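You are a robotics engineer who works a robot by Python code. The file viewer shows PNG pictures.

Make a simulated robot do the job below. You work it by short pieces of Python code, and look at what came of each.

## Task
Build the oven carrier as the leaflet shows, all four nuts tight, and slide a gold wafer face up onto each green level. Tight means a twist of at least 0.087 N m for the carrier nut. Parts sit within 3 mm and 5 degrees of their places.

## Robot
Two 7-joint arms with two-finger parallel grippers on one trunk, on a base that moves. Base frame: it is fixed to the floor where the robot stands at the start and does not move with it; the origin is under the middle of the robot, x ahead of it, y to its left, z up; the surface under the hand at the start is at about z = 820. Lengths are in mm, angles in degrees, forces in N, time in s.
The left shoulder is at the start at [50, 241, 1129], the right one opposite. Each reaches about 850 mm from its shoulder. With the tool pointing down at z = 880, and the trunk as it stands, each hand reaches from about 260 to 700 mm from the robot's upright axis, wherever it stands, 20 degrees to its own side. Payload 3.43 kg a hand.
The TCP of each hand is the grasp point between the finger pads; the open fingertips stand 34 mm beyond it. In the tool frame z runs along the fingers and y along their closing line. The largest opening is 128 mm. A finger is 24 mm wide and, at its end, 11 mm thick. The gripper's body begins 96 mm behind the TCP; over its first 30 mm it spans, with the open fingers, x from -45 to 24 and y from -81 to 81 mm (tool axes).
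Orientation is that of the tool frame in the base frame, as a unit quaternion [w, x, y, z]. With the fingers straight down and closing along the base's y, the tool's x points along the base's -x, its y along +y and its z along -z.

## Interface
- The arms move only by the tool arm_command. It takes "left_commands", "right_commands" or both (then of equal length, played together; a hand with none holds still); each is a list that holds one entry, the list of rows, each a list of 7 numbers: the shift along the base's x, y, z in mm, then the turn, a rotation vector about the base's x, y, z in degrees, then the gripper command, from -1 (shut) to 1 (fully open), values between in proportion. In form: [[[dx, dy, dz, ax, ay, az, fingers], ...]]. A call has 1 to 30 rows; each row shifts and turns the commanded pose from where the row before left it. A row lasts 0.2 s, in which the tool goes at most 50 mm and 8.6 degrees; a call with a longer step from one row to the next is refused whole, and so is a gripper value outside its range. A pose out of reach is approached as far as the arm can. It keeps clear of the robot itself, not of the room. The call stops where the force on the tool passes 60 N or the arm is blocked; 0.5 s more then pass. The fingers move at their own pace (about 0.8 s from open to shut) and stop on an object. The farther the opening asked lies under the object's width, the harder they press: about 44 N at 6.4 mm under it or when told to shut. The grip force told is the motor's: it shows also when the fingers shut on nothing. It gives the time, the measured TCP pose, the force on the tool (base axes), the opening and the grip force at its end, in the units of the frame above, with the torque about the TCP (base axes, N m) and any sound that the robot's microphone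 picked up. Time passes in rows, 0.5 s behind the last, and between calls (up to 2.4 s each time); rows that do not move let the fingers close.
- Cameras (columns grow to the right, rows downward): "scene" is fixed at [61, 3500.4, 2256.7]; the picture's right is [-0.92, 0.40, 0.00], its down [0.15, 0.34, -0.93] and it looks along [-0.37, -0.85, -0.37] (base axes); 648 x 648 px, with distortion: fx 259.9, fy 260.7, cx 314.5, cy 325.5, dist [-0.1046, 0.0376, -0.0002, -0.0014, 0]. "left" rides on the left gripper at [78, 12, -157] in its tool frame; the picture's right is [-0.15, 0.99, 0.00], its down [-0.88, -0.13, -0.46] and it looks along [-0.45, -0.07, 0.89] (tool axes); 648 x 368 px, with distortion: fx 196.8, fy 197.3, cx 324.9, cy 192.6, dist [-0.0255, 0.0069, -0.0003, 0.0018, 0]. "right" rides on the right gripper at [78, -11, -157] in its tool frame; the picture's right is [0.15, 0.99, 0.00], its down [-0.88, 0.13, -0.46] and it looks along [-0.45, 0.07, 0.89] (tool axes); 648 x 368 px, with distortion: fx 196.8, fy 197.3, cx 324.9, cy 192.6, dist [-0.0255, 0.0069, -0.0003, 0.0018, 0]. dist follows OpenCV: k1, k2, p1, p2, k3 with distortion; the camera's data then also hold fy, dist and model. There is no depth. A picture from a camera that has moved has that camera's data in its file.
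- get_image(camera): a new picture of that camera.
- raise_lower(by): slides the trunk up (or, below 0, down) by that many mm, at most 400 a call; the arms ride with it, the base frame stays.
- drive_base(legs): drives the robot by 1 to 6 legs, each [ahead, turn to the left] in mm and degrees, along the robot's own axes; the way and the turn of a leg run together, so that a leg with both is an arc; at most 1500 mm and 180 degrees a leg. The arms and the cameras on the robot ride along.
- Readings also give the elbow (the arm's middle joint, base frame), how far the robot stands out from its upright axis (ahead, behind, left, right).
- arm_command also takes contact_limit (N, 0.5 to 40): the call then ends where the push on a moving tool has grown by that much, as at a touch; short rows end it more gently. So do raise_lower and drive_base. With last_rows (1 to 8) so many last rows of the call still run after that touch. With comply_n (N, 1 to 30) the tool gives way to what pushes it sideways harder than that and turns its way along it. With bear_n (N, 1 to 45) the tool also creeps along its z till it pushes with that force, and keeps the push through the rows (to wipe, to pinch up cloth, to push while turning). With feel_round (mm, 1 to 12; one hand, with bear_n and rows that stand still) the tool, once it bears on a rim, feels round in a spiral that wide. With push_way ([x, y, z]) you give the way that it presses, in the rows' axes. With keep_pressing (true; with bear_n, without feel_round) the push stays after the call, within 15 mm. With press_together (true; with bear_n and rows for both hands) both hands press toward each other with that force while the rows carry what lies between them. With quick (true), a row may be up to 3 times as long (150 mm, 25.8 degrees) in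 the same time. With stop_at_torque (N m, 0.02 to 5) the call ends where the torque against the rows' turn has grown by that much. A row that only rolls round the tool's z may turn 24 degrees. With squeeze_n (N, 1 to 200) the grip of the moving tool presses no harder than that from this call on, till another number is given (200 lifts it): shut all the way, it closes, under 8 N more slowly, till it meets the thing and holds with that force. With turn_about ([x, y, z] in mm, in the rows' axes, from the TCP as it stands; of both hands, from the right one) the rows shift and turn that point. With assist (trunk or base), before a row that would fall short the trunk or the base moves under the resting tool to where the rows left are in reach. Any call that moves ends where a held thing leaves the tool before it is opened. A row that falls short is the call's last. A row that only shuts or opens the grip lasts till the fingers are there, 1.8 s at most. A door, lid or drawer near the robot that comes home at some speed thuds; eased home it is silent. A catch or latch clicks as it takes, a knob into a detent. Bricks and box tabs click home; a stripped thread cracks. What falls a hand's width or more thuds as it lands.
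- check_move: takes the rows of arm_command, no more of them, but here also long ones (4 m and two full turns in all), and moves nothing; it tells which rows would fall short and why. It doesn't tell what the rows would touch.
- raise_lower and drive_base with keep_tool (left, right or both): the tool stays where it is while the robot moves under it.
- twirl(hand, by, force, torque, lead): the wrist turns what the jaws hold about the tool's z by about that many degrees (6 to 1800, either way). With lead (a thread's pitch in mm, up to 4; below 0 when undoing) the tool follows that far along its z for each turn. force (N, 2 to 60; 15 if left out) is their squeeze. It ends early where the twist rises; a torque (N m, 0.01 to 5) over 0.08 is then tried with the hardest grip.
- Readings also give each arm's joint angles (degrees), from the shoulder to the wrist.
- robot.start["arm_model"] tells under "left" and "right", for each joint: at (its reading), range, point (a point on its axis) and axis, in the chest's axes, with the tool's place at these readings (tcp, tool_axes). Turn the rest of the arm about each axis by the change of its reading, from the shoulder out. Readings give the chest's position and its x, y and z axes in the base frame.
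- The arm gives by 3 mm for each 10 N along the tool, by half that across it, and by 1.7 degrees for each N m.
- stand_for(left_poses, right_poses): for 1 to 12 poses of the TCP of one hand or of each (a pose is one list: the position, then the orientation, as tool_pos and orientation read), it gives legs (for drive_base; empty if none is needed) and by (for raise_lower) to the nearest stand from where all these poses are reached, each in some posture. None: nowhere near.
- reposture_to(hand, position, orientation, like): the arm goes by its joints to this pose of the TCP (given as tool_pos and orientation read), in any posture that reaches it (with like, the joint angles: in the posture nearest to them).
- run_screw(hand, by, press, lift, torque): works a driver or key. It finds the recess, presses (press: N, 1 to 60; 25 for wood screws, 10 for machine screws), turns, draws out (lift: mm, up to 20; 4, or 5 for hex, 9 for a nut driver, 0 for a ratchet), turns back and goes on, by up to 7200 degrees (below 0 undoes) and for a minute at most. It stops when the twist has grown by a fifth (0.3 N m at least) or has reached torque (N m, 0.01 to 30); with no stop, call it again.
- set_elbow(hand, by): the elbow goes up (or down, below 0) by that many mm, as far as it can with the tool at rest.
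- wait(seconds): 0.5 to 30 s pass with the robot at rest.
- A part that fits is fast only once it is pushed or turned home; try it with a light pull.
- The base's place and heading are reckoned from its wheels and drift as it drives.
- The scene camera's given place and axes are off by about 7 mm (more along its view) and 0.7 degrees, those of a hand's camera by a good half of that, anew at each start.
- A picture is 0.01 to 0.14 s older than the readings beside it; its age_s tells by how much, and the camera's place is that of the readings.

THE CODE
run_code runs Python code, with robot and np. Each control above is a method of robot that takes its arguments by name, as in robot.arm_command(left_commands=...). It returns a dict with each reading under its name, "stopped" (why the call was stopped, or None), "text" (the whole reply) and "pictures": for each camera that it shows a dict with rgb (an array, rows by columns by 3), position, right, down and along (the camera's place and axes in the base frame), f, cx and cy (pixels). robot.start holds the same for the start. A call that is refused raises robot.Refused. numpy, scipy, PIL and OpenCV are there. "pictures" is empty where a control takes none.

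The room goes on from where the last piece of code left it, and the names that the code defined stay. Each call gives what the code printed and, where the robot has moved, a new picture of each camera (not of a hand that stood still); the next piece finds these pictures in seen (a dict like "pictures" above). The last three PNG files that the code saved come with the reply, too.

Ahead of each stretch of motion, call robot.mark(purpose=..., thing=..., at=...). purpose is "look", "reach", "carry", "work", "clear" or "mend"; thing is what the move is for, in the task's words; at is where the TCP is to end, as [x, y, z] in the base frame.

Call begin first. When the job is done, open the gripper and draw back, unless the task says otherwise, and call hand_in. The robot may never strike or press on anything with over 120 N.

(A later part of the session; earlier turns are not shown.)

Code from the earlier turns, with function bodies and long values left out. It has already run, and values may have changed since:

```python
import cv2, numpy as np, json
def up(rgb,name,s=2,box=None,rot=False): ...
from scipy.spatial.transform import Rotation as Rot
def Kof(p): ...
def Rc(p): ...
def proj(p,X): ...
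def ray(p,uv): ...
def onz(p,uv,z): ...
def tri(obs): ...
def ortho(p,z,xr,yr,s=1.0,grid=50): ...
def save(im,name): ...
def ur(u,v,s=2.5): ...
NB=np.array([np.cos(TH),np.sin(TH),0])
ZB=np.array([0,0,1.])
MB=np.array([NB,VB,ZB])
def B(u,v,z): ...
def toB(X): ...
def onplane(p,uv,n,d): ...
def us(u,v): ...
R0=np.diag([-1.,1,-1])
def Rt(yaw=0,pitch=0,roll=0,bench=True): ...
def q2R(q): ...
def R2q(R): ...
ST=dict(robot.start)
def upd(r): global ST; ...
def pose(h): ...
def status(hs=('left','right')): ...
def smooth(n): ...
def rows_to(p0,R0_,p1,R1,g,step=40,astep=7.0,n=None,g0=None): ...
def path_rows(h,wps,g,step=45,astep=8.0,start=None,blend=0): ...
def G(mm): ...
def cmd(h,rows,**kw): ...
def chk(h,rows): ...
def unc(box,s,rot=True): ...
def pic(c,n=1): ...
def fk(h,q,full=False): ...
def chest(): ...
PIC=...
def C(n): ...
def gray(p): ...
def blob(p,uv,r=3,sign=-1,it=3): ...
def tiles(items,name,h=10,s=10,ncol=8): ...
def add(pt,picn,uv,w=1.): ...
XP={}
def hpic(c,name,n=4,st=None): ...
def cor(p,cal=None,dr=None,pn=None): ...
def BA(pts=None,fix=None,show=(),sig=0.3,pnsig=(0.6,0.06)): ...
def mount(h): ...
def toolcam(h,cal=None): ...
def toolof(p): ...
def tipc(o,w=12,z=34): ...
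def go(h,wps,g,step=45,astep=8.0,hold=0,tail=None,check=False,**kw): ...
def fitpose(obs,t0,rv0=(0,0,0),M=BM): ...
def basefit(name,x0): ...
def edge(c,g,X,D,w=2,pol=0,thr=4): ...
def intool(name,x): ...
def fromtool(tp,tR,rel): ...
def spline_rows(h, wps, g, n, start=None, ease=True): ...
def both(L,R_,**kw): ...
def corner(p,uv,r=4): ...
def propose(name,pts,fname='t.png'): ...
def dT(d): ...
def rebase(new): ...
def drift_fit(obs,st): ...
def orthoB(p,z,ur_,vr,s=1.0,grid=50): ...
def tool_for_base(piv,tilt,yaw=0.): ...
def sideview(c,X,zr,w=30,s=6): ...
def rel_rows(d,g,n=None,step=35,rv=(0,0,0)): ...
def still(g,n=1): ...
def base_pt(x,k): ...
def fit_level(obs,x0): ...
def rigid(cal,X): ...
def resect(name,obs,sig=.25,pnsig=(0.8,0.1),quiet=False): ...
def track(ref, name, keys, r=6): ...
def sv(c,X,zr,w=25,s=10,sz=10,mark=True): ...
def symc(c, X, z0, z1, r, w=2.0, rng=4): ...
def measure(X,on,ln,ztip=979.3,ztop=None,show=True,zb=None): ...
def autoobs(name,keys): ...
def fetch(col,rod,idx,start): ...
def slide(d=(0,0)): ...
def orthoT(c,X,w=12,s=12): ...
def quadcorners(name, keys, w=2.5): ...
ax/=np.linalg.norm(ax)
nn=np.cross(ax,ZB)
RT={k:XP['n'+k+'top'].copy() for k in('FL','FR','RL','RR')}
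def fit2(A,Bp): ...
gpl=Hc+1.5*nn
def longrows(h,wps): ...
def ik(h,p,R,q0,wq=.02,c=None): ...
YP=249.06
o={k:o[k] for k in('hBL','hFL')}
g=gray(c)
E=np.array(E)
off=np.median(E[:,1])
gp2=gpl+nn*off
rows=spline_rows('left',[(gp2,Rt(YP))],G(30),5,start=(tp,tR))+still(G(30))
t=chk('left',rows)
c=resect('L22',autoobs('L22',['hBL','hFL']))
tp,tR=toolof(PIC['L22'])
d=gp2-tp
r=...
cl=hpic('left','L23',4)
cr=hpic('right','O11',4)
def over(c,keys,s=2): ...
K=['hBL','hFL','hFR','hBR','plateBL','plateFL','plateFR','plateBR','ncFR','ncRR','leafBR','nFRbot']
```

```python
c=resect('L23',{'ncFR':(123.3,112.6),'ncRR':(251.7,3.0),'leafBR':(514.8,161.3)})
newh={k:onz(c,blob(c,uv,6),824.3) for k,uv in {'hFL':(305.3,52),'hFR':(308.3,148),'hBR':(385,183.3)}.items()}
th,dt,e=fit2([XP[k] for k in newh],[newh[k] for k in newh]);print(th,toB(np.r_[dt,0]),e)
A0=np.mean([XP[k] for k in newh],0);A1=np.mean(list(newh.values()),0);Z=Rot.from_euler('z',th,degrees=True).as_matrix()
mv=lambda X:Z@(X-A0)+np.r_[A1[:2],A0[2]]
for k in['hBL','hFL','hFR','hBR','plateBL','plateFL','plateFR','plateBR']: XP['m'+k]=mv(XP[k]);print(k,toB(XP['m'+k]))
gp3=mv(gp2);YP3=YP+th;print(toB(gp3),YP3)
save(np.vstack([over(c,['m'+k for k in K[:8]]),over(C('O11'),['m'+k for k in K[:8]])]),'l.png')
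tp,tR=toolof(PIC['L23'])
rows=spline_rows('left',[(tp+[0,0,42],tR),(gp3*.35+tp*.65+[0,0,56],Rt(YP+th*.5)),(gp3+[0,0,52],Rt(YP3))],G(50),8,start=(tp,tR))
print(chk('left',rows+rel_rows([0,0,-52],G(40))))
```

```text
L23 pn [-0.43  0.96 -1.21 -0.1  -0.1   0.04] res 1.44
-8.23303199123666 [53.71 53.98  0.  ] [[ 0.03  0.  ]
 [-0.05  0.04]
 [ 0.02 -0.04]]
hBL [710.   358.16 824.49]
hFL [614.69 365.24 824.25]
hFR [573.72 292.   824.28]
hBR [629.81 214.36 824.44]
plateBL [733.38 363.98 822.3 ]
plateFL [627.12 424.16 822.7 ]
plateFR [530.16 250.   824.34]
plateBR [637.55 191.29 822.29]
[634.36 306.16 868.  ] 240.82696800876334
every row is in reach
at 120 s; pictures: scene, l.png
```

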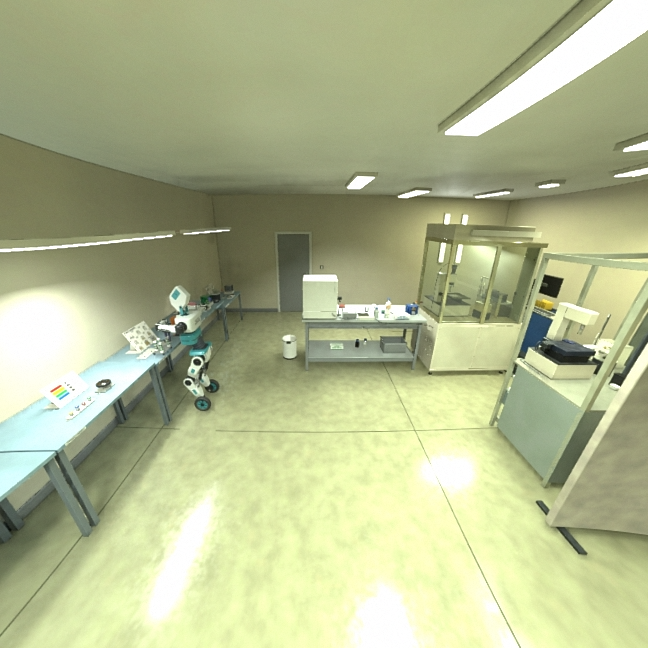

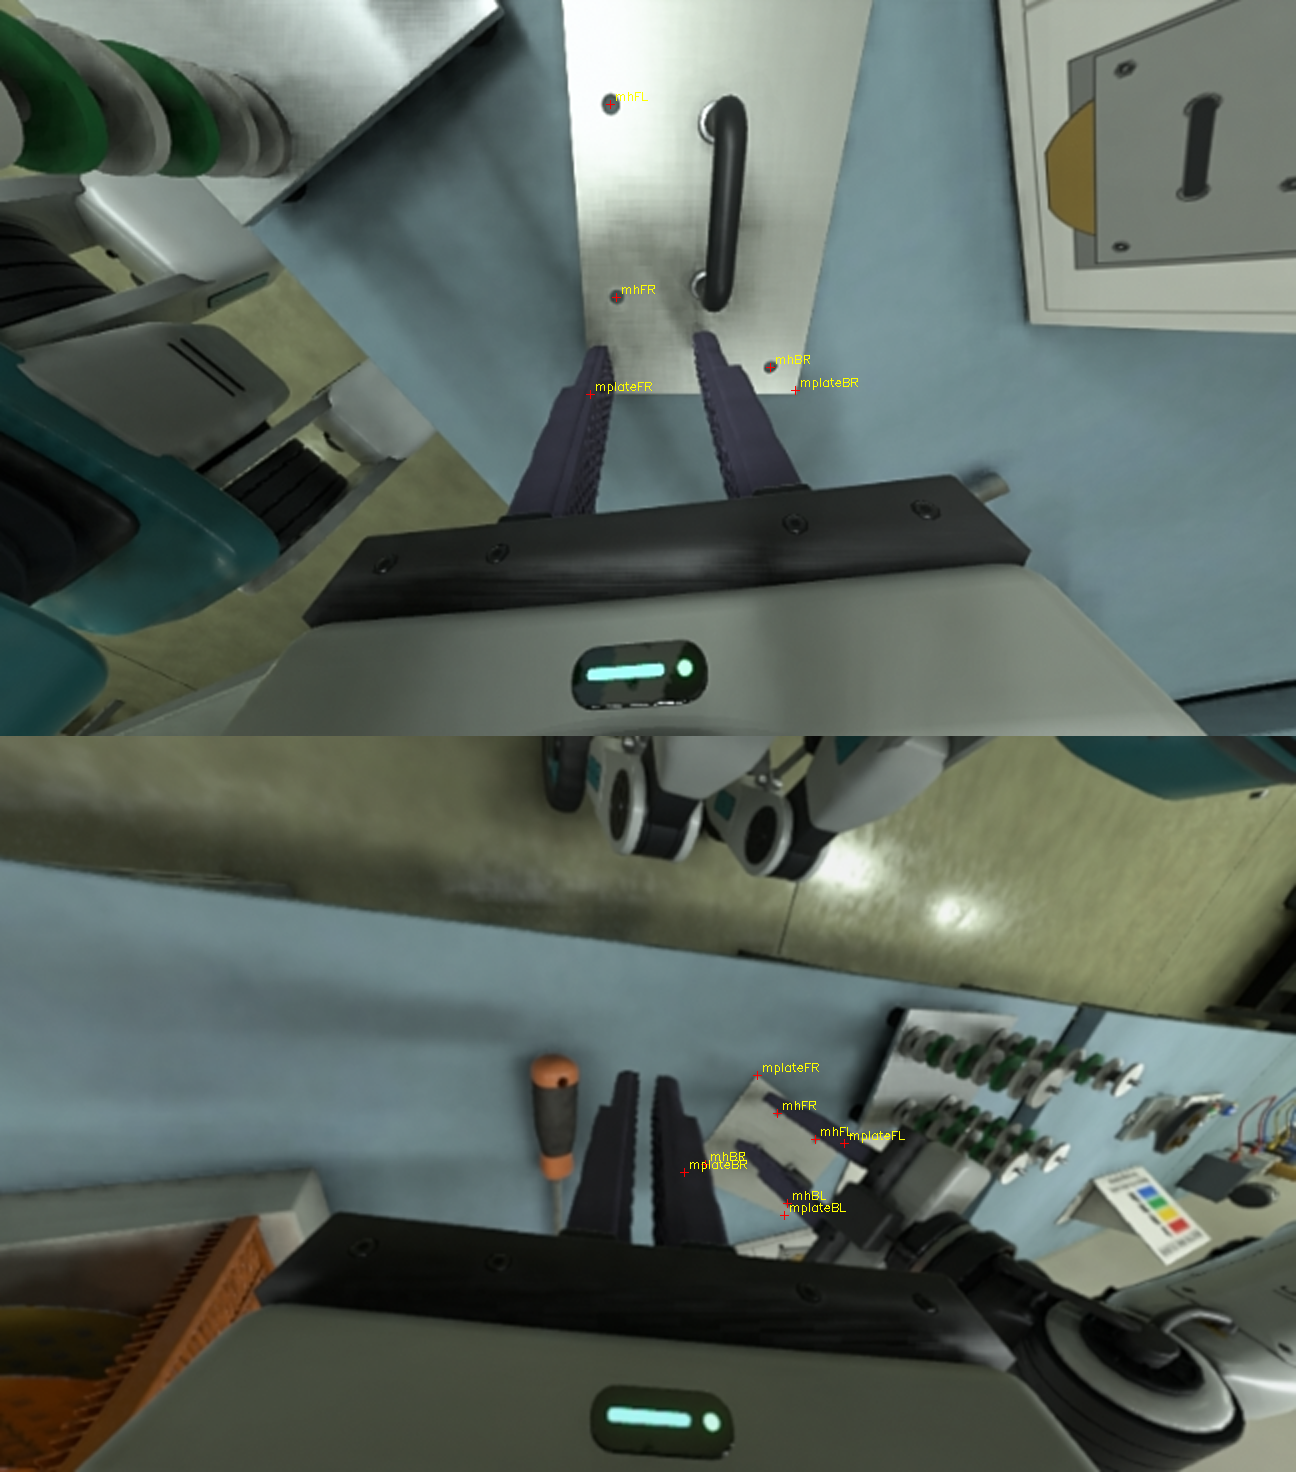

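```python
robot.mark(purpose='mend',thing='top plate (shifted; reach its handle anew)',at=list(map(float,gp3)))
r=cmd('left',rows+still(G(50)));status(['left'])
c=hpic('left','L24',3)
o={k:blob(c,proj(c,XP[k]),6) for k in('mhBL','mhFL')};e=[o[k]-proj(c,XP[k]) for k in o];print(e)
if np.abs(e).max()<3.5:
    c=resect('L24',o);tp,tR=toolof(PIC['L24']);print(toB(gp3-tp))
    robot.mark(purpose='reach',thing='top plate (its handle)',at=list(map(float,gp3)))
    r=cmd('left',spline_rows('left',[(gp3,Rt(YP3))],G(34),4,start=(tp,tR))+still(G(34)));status(['left'])
    hpic('left','L25',3)
```

```text
left B [634.71 305.67 920.3 ] z [-0. -0. -1.] x [ 0.49  0.87 -0.  ] F [ 0.08 -0.18  0.3 ] M [-0.01, 0.0, 0.02] open 49.6 gf 0.0 q [92.7, -12.5, -95.7, 54.2, -84.1, 86.3, 124.7]
t 121.7 stopped None base [292.7, 306.7, -21.2] chest [292.4, 305.0, 1161.1]
[array([0.95, 0.34]), array([0.79, 0.17])]
L24 pn [-0.19  0.83 -0.03  0.04  0.01  0.01] res 0.09
[ -1.69   0.05 -52.38]
left B [634.78 308.76 868.8 ] z [-0. -0. -1.] x [ 0.48  0.88 -0.  ] F [-0.35  0.06 -0.6 ] M [0.0, 0.01, 0.0] open 33.5 gf 0.1 q [87.7, -12.8, -98.9, 53.8, -86.7, 81.8, 124.8]
t 123.2 stopped None base [292.7, 306.7, -21.2] chest [292.4, 305.0, 1161.1]
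at 123 s; pictures: scene, left
```

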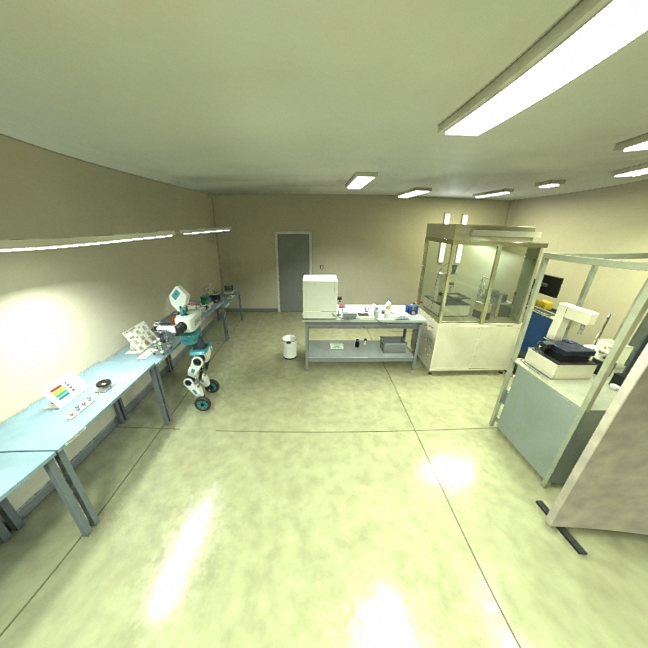

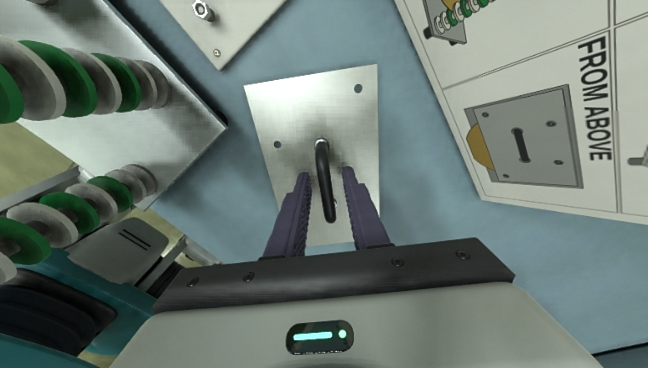

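```python
r=cmd('left',still(-1));status(['left'])
c=hpic('left','L26',6)
assert 8<ST['left_opening']<14
tc=dict(toolcam('left'));tc['rgb']=c['rgb'];tp,tR=toolof(PIC['L26'])
ht={k:onz(tc,blob(tc,proj(c,XP[k]),7),tp[2]-824.3) for k in('mhBL','mhFL')};print(ht)
# holes in tool axes -> where the hand must be for them to sit on FR and RR
def hand_for(ht,z):
    A=[(Rt(90)@ht[k]) for k in('mhBL','mhFL')];Bp=[RT['FR'],RT['RR']]
    th,_,e=fit2(A,Bp);R=Rt(90+th);p=np.mean(Bp,0)-R@np.mean([ht['mhBL'],ht['mhFL']],0);p[2]=z
    return p,R,90+th,e
pp,Rp,yw,e=hand_for(ht,1033);print(toB(pp),yw,e)
Robs2=MB.T@Rot.from_euler('x',33,degrees=True).as_matrix()@R0
obs2=B(430,200,1045)-Robs2@mount('right')[0]
g3=toB(gp3);pb=toB(pp)
LL=spline_rows('left',[(B(g3[0],g3[1],905),Rt(YP3)),(B(g3[0]-5,g3[1]+3,1000),Rt(205)),(B(g3[0]-25,g3[1]+45,1050),Rt(160)),(B(pb[0]+12,pb[1]-25,1052),Rt(105)),(pp,Rp)],-1,25,start=(gp3,Rt(YP3)))+still(-1,3)
RR=still(G(8),17)+spline_rows('right',[(obs2,Robs2)],G(8),9)
t=both(LL,RR,check=True);print(len(LL),t)
if 'every row' in t:
    robot.mark(purpose='carry',thing='top plate onto the four rods',at=list(map(float,pp-[0,0,14])))
    r=both(LL,RR);status();print(ST['left_mean force'])
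    hpic('left','L27',6);hpic('right','O12',6)
    up(PIC['L27']['rgb'],'l.png',4,box=(130,0,520,270));up(PIC['O12']['rgb'],'r.png',5,box=(350,60,648,300),rot=True)
```

```text
left B [634.64 308.59 868.7 ] z [-0. -0. -1.] x [ 0.49  0.87 -0.  ] F [-0.17  0.14 -0.5 ] M [0.05, 0.09, -0.06] open 11.0 gf 44.4 q [87.7, -12.8, -98.9, 53.8, -86.7, 81.8, 124.8]
t 123.9 stopped None base [292.7, 306.7, -21.2] chest [292.4, 305.0, 1161.1]
{'mhBL': array([81.89, 41.46, 44.66]), 'mhFL': array([ 41.77, -45.53,  44.66])}
[ 525.79  508.44 1033.  ] 90.51759463483371 [[-0.08 -0.  ]
 [ 0.08  0.  ]]
28 every row is in reach
left B [ 523.52  508.96 1033.  ] z [ 0. -0. -1.] x [ 0.01 -1.    0.  ] F [-0.52  0.43 -2.2 ] M [-0.02, 0.02, 0.01] open 10.9 gf 44.2 q [98.8, 31.0, -81.2, 111.4, -78.1, 99.5, -10.2]
right B [509.11 296.41 919.6 ] z [-0.    0.54 -0.84] x [-1.   -0.01 -0.  ] F [-0.18 -0.08  1.3 ] M [0.01, -0.01, 0.01] open 8.0 gf 0.0 q [88.3, 62.6, -99.5, 127.6, -82.6, 51.7, -118.2]
t 129.8 stopped None base [292.7, 306.7, -21.2] chest [293.1, 304.5, 1170.1]
[0.33, 0.07, -2.29]
at 130 s; pictures: scene, right, left, l.png, r.png
```

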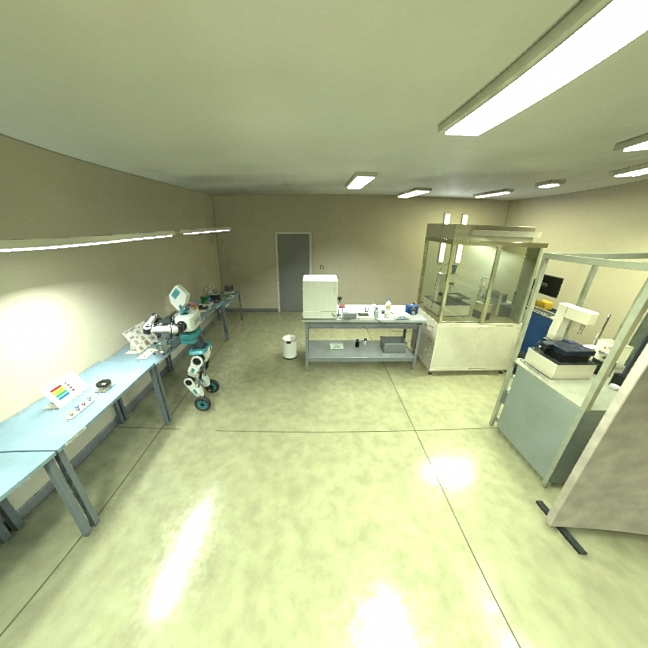

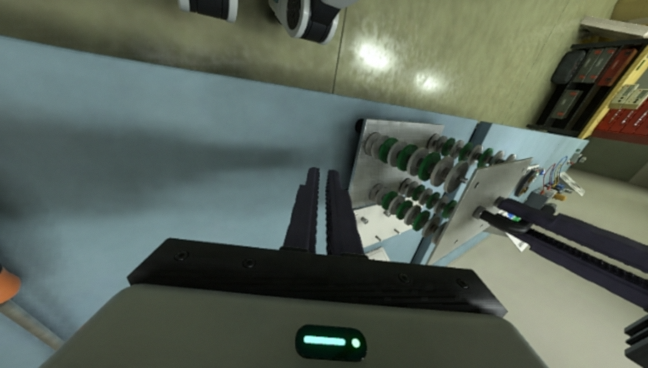

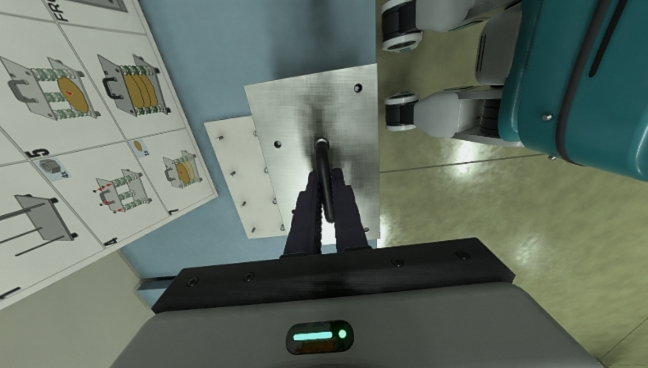

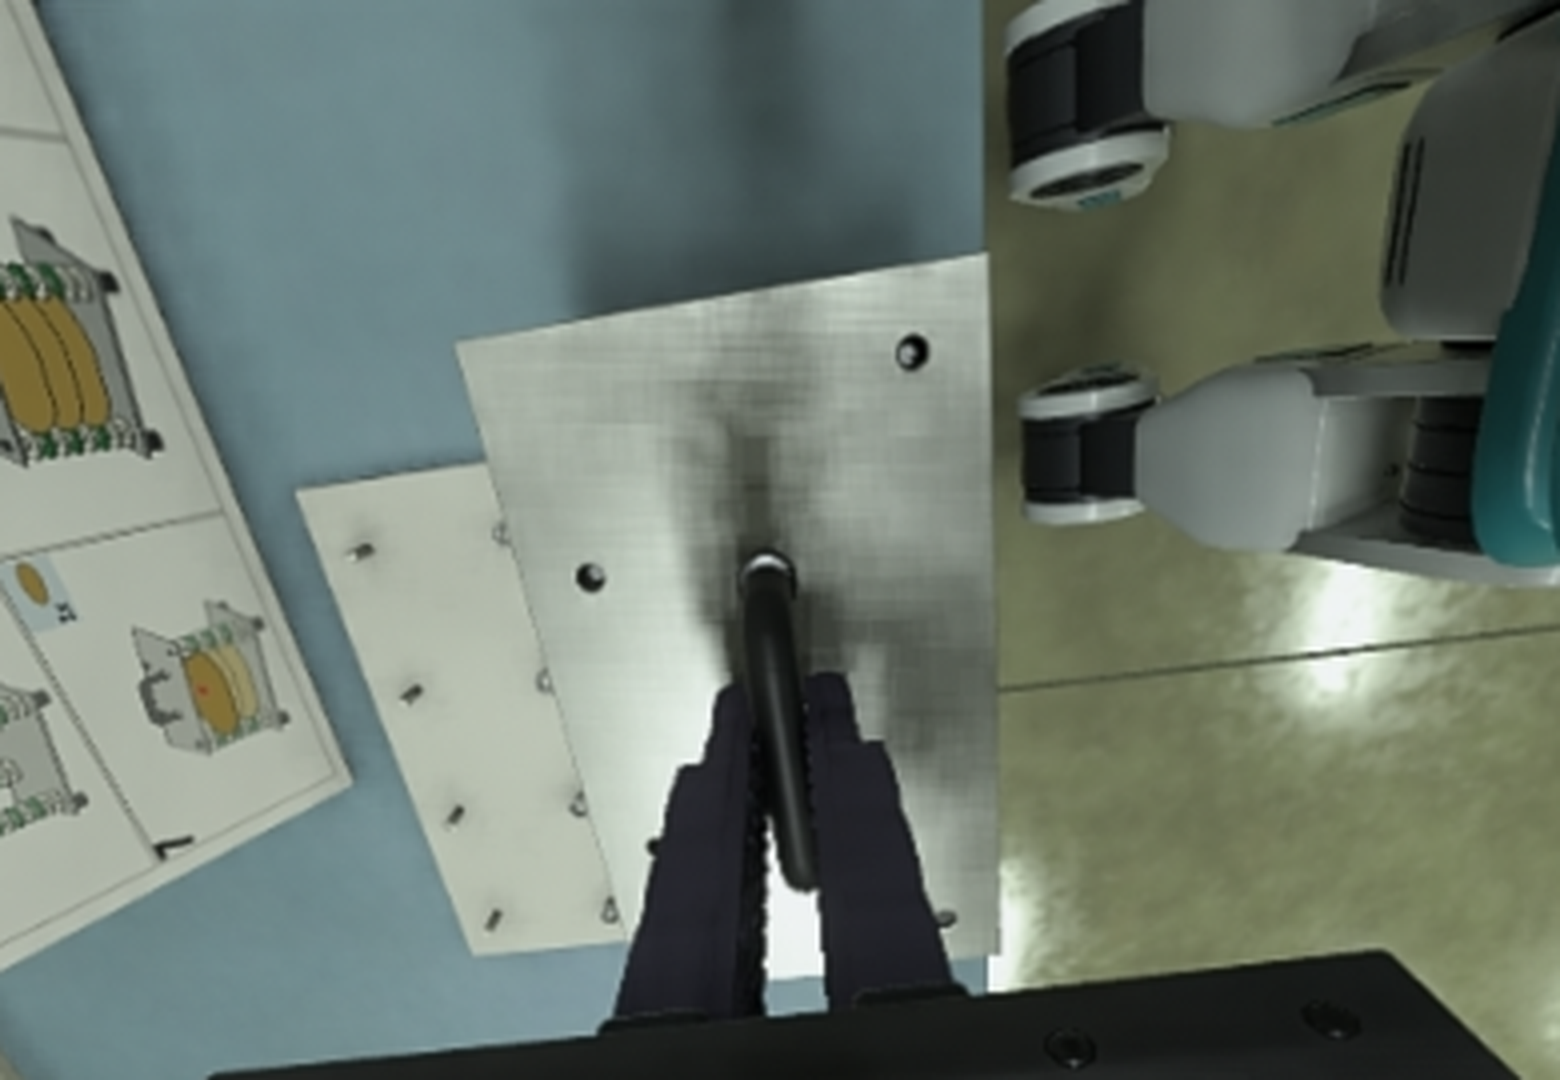

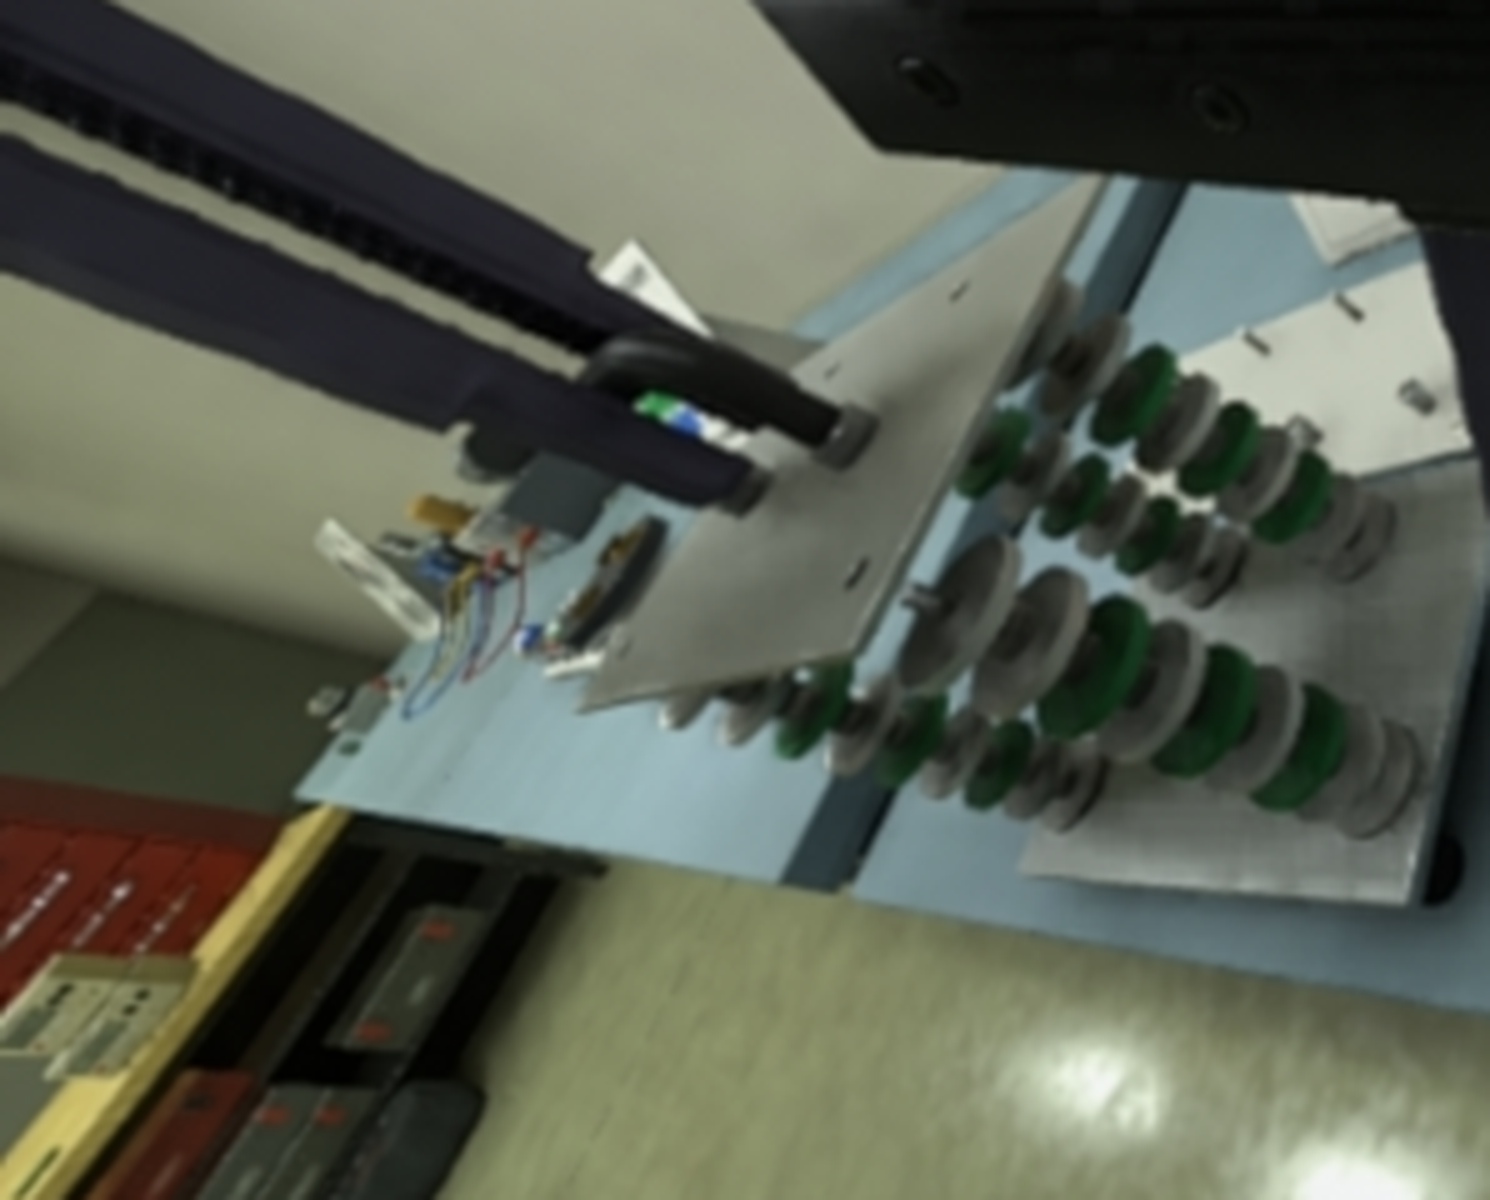

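```python
def plate_meas(name,fname='t.png'):
    c=C(name);tp,tR=toolof(PIC[name]);zt=tp[2]-44.6;T=[]
    for k,hk in(('FR','mhBL'),('RR','mhFL')):
        H=tp+tR@ht[hk];T.append(np.hstack([orthoT(c,np.r_[RT[k][:2],zt],8,30),orthoT(c,RT[k],8,30)]));print(k,'hole by pose - rod',toB(H-RT[k]))
    save(np.vstack(T),fname)
c=C('L27');h=unc((130,0,520,270),4,False)
resect('L27',{'trayBR':h(296,491),'trayBL':h(476,956),'nut4':h(610,912),'nut2':h(546,683),'nut3':h(579,805)})
plate_meas('L27')
h=unc((350,60,648,300),5)
resect('O12',{'ncFR':h(1411,904),'nut1':h(1411,392),'nFRtop':h(905,596)})
save(np.hstack([sv(C('O12'),RT['FR'],(950,1005),15,14,14)[0],sv(C('O12'),RT['RR'],(950,1005),15,14,14)[0],sv(C('O12'),RT['FL'],(950,1005),15,14,14)[0]]),'r.png')
```

```text
L27 pn [-0.78 -0.45  0.42 -0.02  0.04 -0.07] res 0.71
FR hole by pose - rod [-1.04  0.07 11.19]
RR hole by pose - rod [-0.8  -0.05 11.18]
O12 pn [ 0.45  0.66 -0.48  0.05 -0.07  0.  ] res 1.12
Traceback (most recent call last):
  File "code56", line 12, in <module>
    save(np.hstack([sv(C('O12'),RT['FR'],(950,1005),15,14,14)[0],sv(C('O12'),RT['RR'],(950,1005),15,14,14)[0],sv(C('O12'),RT['FL'],(950,1005),15,14,14)[0]]),'r.png')
                    ~~^^^^^^^^^^^^^^^^^^^^^^^^^^^^^^^^^^^^^^^
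  File "code31", line 11, in sv
    for o in(0,-17,17,-6,6): im[::6,int((w+o)*s)]=(255,0,0) if o==0 else (255,255,0)
                             ~~^^^^^^^^^^^^^^^^^^
IndexError: index 448 is out of bounds for axis 1 with size 421
at 130 s; pictures: t.png
```

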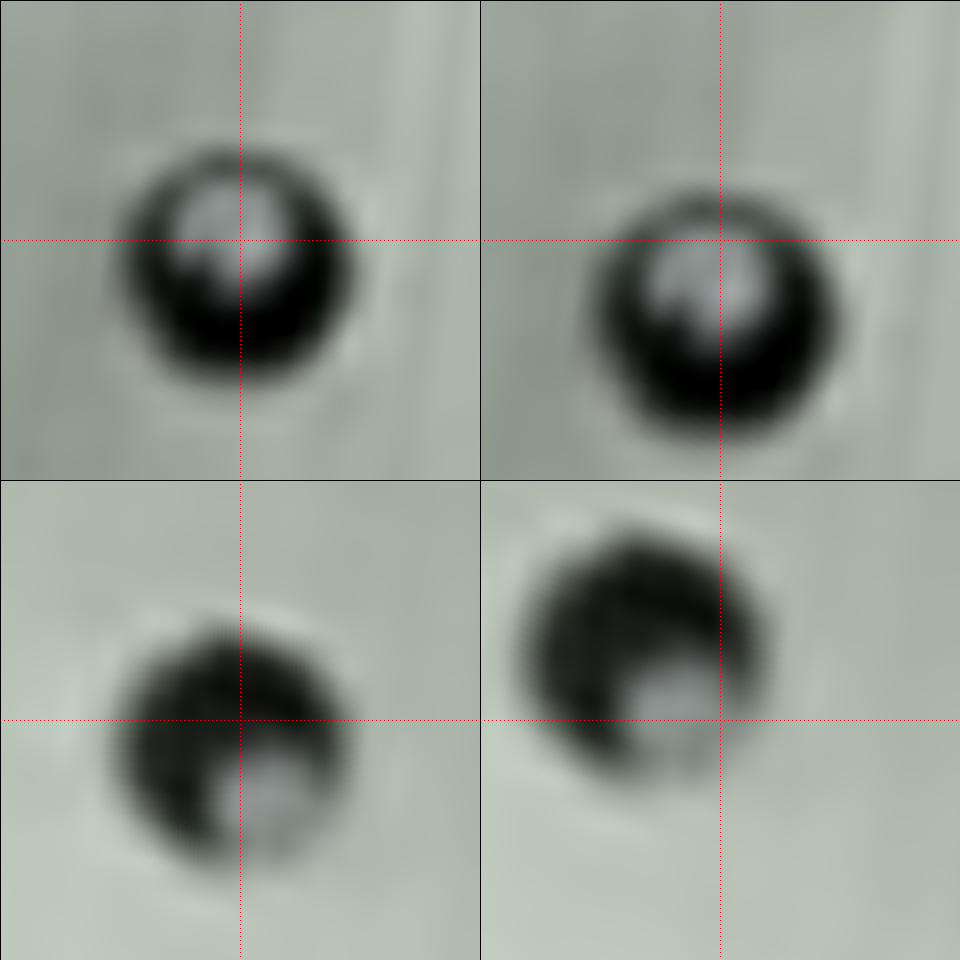

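```python
rows=[[*map(float,B(0,.3,-2)),0,0,0,-1]]+[[0,0,-3,0,0,0,-1]]*2+[[0,0,-2,0,0,0,-1]]*7
r=cmd('left',rows,contact_limit=5);status(['left'])
hpic('left','L28',6);hpic('right','O13',6);PIC['O13']['pn']=PIC['O12']['pn']
up(PIC['L28']['rgb'],'l.png',5,box=(230,50,400,260))
save(np.hstack([sv(C('O13'),RT[k],(950,1005),20,10,10)[0] for k in('FR','RR','RL','FL')]),'r.png')
```

```text
STOPPED stopped in row 9 (left hand): the force on the tool changed by as much as was asked; the commanded pose now lies on the row's line, as far along as the tool got
left B [ 524.63  508.68 1018.4 ] z [ 0.  0. -1.] x [ 0.01 -1.   -0.  ] F [ 0.19 -0.68 -2.8 ] M [0.01, -0.05, 0.01] open 10.9 gf 44.5 q [97.2, 31.3, -82.2, 112.2, -79.9, 98.3, -10.1]
t 132.2 stopped stopped in row 9 (left hand): the force on the tool changed by as much as was asked; the commanded pose now lies on the row's line, as far along as the tool got base [292.7, 306.7, -21.2] chest [293.0, 304.5, 1170.0]
at 132 s; pictures: scene, left, l.png, r.png
```

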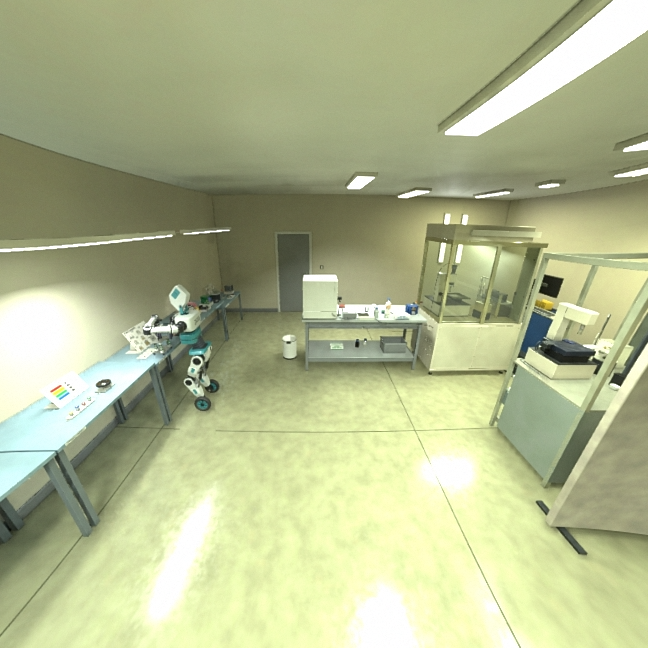

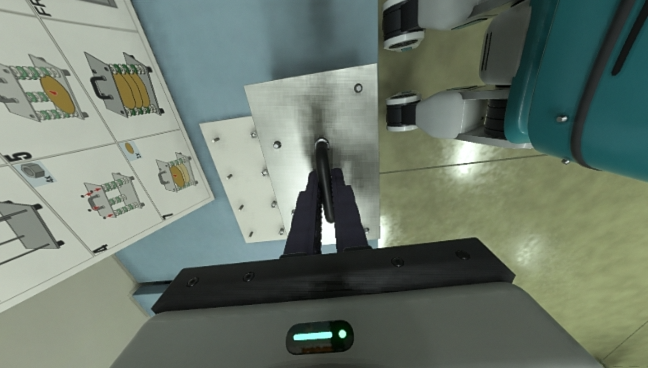

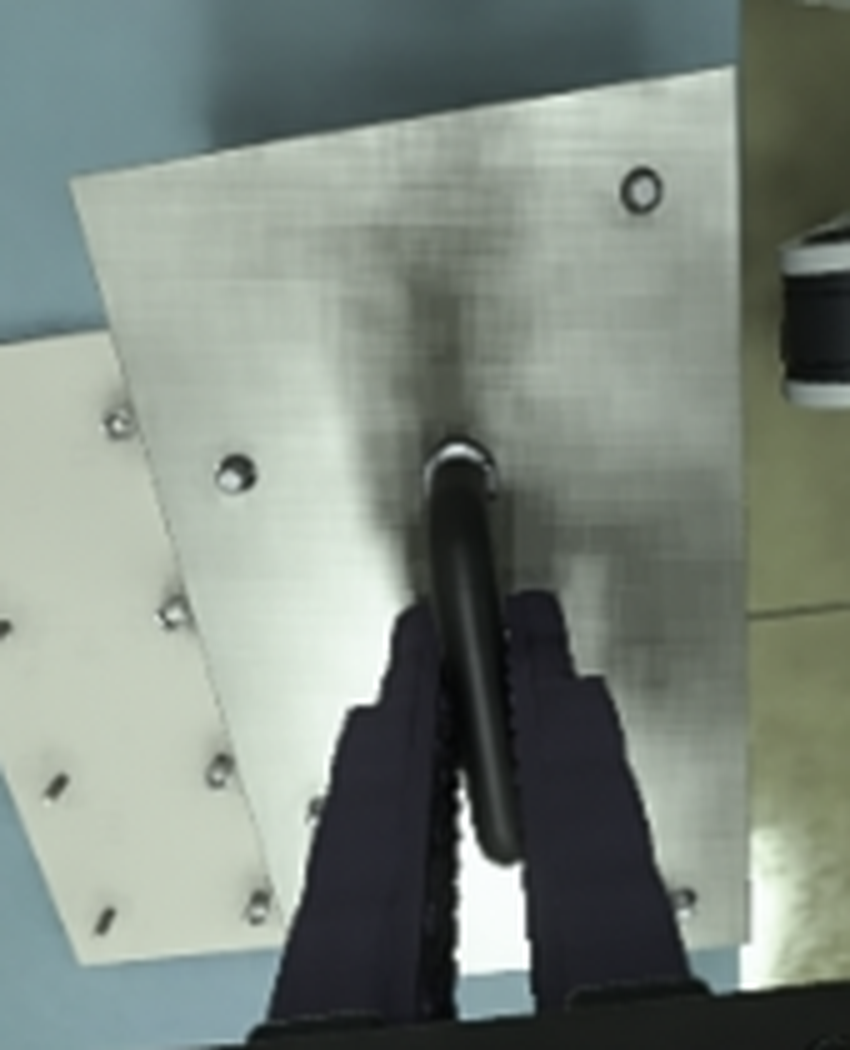

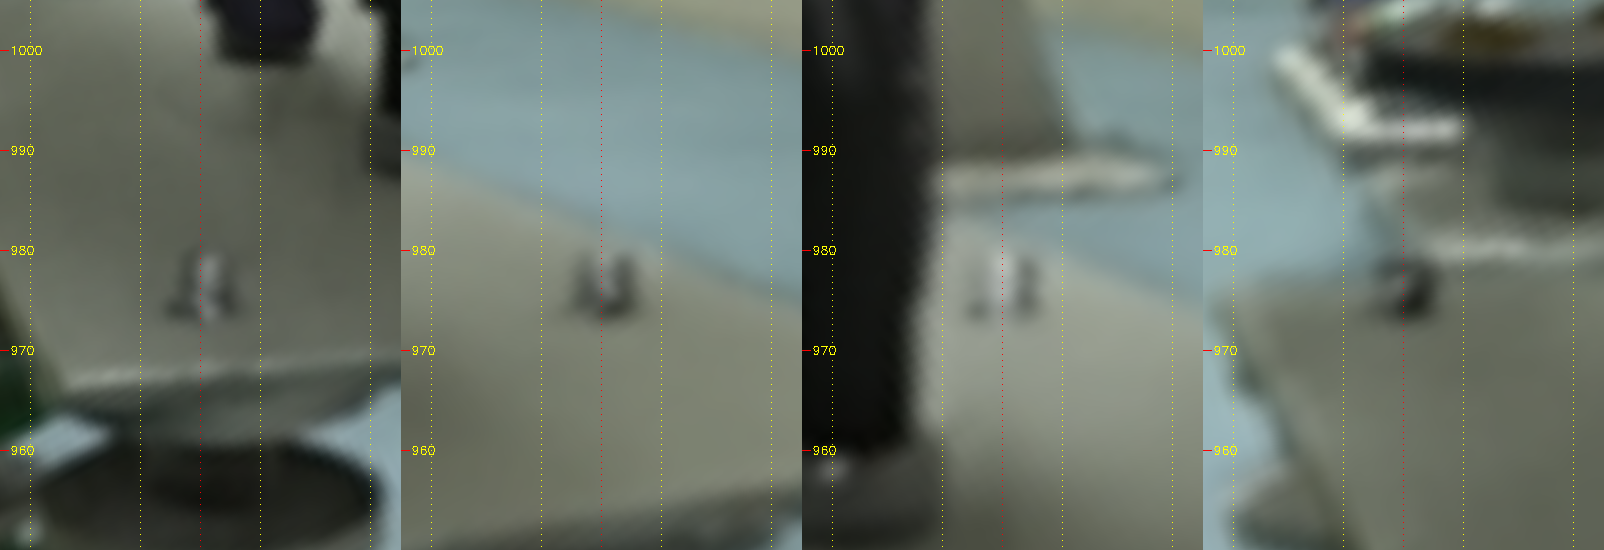

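```python
def planeview(c,O,e,zr,w=25,s=16):
    Z,S=np.meshgrid(np.arange(zr[1],zr[0],-1/s),np.arange(-w,w+1e-6,1/s),indexing='ij')
    W=np.array([O[0],O[1],0])+S[...,None]*e+Z[...,None]*ZB
    uv=np.nan_to_num(proj(c,W),nan=-10).astype(np.float32)
    im=cv2.remap(c['rgb'].astype(np.uint8),uv[...,0],uv[...,1],cv2.INTER_CUBIC)
    im=(255*(im/255.)**.7).astype(np.uint8)
    for z in np.arange(np.ceil(zr[0]+1),zr[1],1):
        r=int((zr[1]-z)*s);cv2.line(im,(0,r),(12 if z%5==0 else 5,r),(255,0,0))
        if z%5==0: cv2.putText(im,str(int(z)),(14,r+4),0,.4,(255,255,0));im[r,::8]=(255,0,0)
    im[::6,int(w*s)]=(255,0,0);return im
def hv(c,X):
    d=X[:2]-c['position'][:2];d/=np.linalg.norm(d);return np.array([d[1],-d[0],0])
c=C('O13')
save(np.hstack([planeview(c,B(525,496.9,0),NB,(965,1005),25),planeview(c,B(525.3,473.7,0),hv(c,B(525.3,473.7,0)),(965,1005),14),planeview(c,RT['FR'],hv(c,RT['FR']),(965,1005),10)]),'r.png')
save(np.hstack([planeview(C(n),XP[k],hv(C(n),XP[k]),(818,850),10) for n,k in(('O1','nut1'),('O12','nut1'),('R9','nut2'),('L15','nut4'),('L25','nut1'))]),'l.png')
for n,k in(('O1','nut1'),('O12','nut1'),('R9','nut2'),('L15','nut4'),('L25','nut1')):
    d=XP[k]-C(n)['position'];print(n,np.degrees(np.arctan2(-d[2],np.hypot(*d[:2]))))
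print(toB(toolof(PIC['L28'])[0]))
```

```text
O1 34.74697779745039
O12 30.618481720750665
R9 55.19012090305841
L15 43.11792477253762
L25 60.44166099896353
[ 524.22  508.13 1018.07]
at 132 s; pictures: r.png, l.png
```

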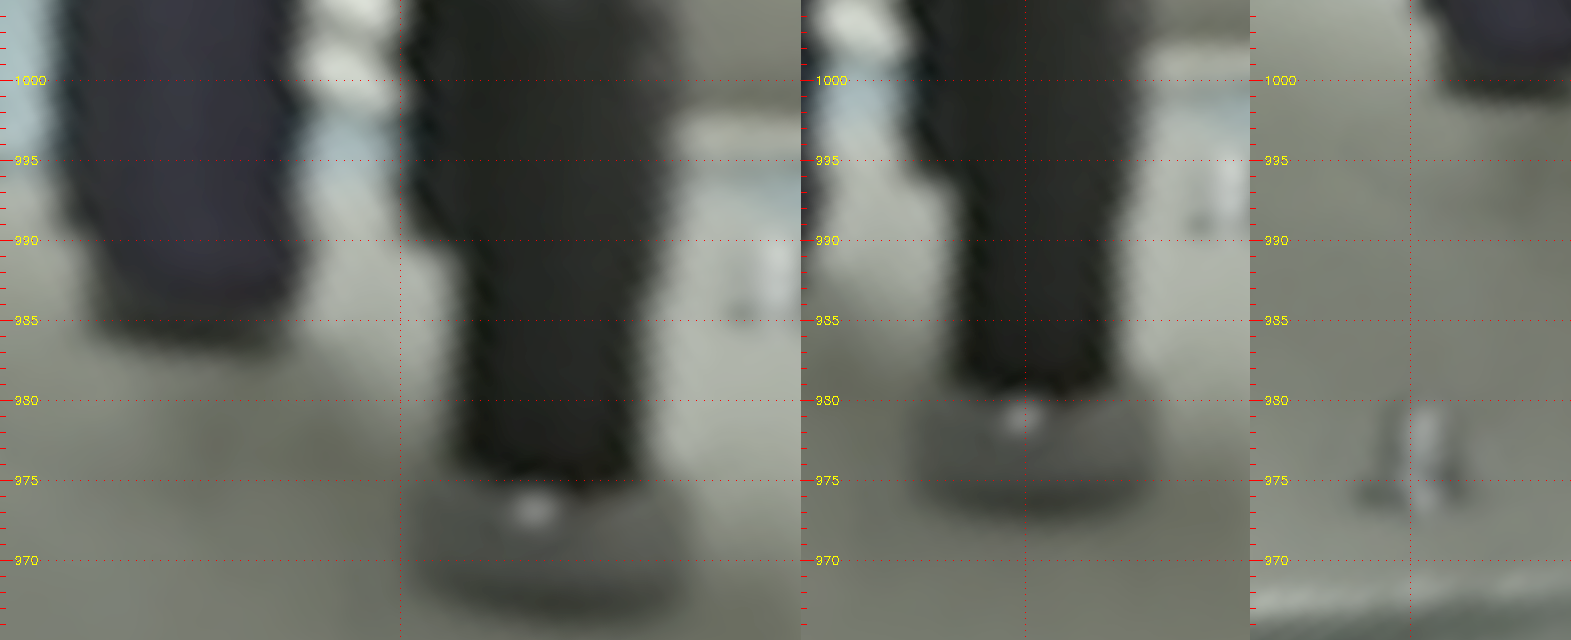

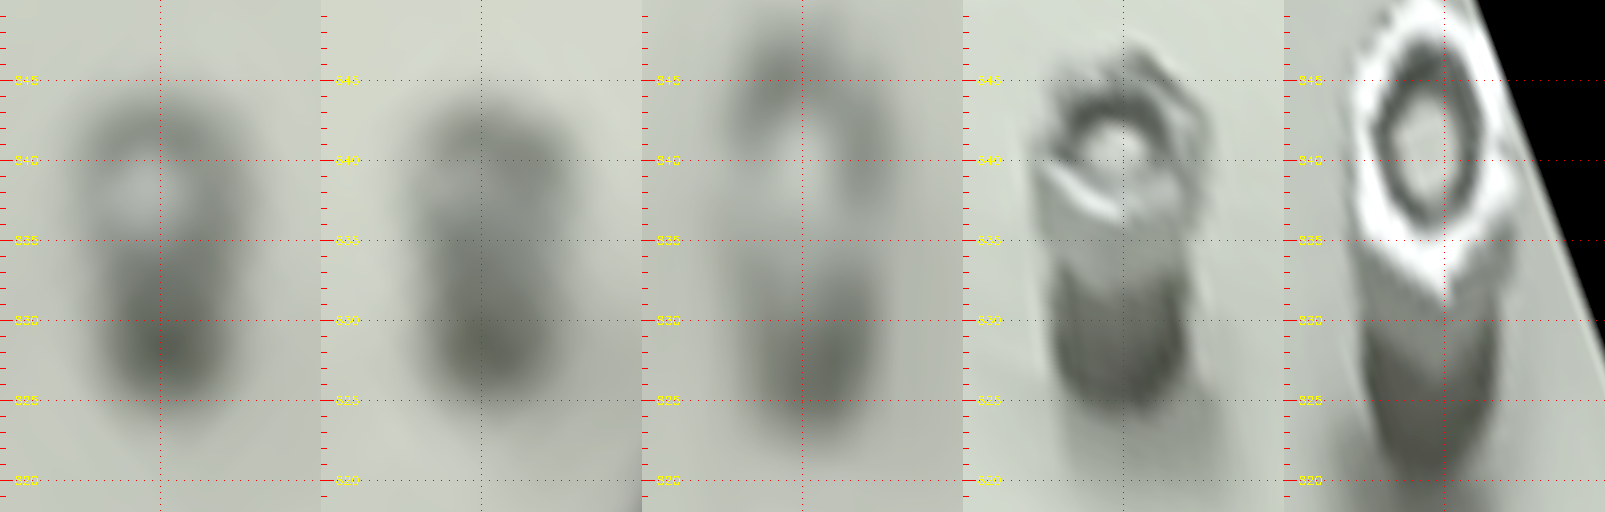

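```python
tp,tR=toolof(PIC['L28']);tb=toB(tp);nb=toB(XP['nut1']);RN=Rt(179.6)
robot.mark(purpose='clear',thing='top plate',at=list(map(float,tp+[0,0,50])))
r=cmd('left',[[0,0,-.4,0,0,0,G(30)],[0,0,0,0,0,0,G(30)]])
rows=spline_rows('left',[(tp+[0,0,48],tR,G(30)),(B(575,495,1072),Rt(125)),(B(nb[0]-3,nb[1],1030),Rt(165)),(B(nb[0],nb[1],950),RN),(B(nb[0],nb[1],886),RN)],G(22),None,start=(tp,tR))+still(G(22),3)
t=chk('left',rows);print(len(rows),t)
if 'every row' in t:
    robot.mark(purpose='reach',thing='nut 1 of 4',at=list(map(float,B(nb[0],nb[1],872))))
    r=cmd('left',rows);status(['left'])
    hpic('left','N1a',6);hpic('right','O14',8)
    up(PIC['N1a']['rgb'],'l.png',4,box=(60,0,420,260))
```

```text
22 every row is in reach
left B [646.5  476.26 885.7 ] z [ 0.  0. -1.] x [ 1.   -0.01  0.  ] F [-0.14 -0.17  0.  ] M [-0.05, -0.01, 0.0] open 22.3 gf 0.1 q [90.5, 17.0, -98.5, 80.6, -88.3, 81.7, 60.3]
t 137.4 stopped None base [292.7, 306.7, -21.2] chest [293.2, 305.3, 1163.3]
at 137 s; pictures: scene, left, l.png
```

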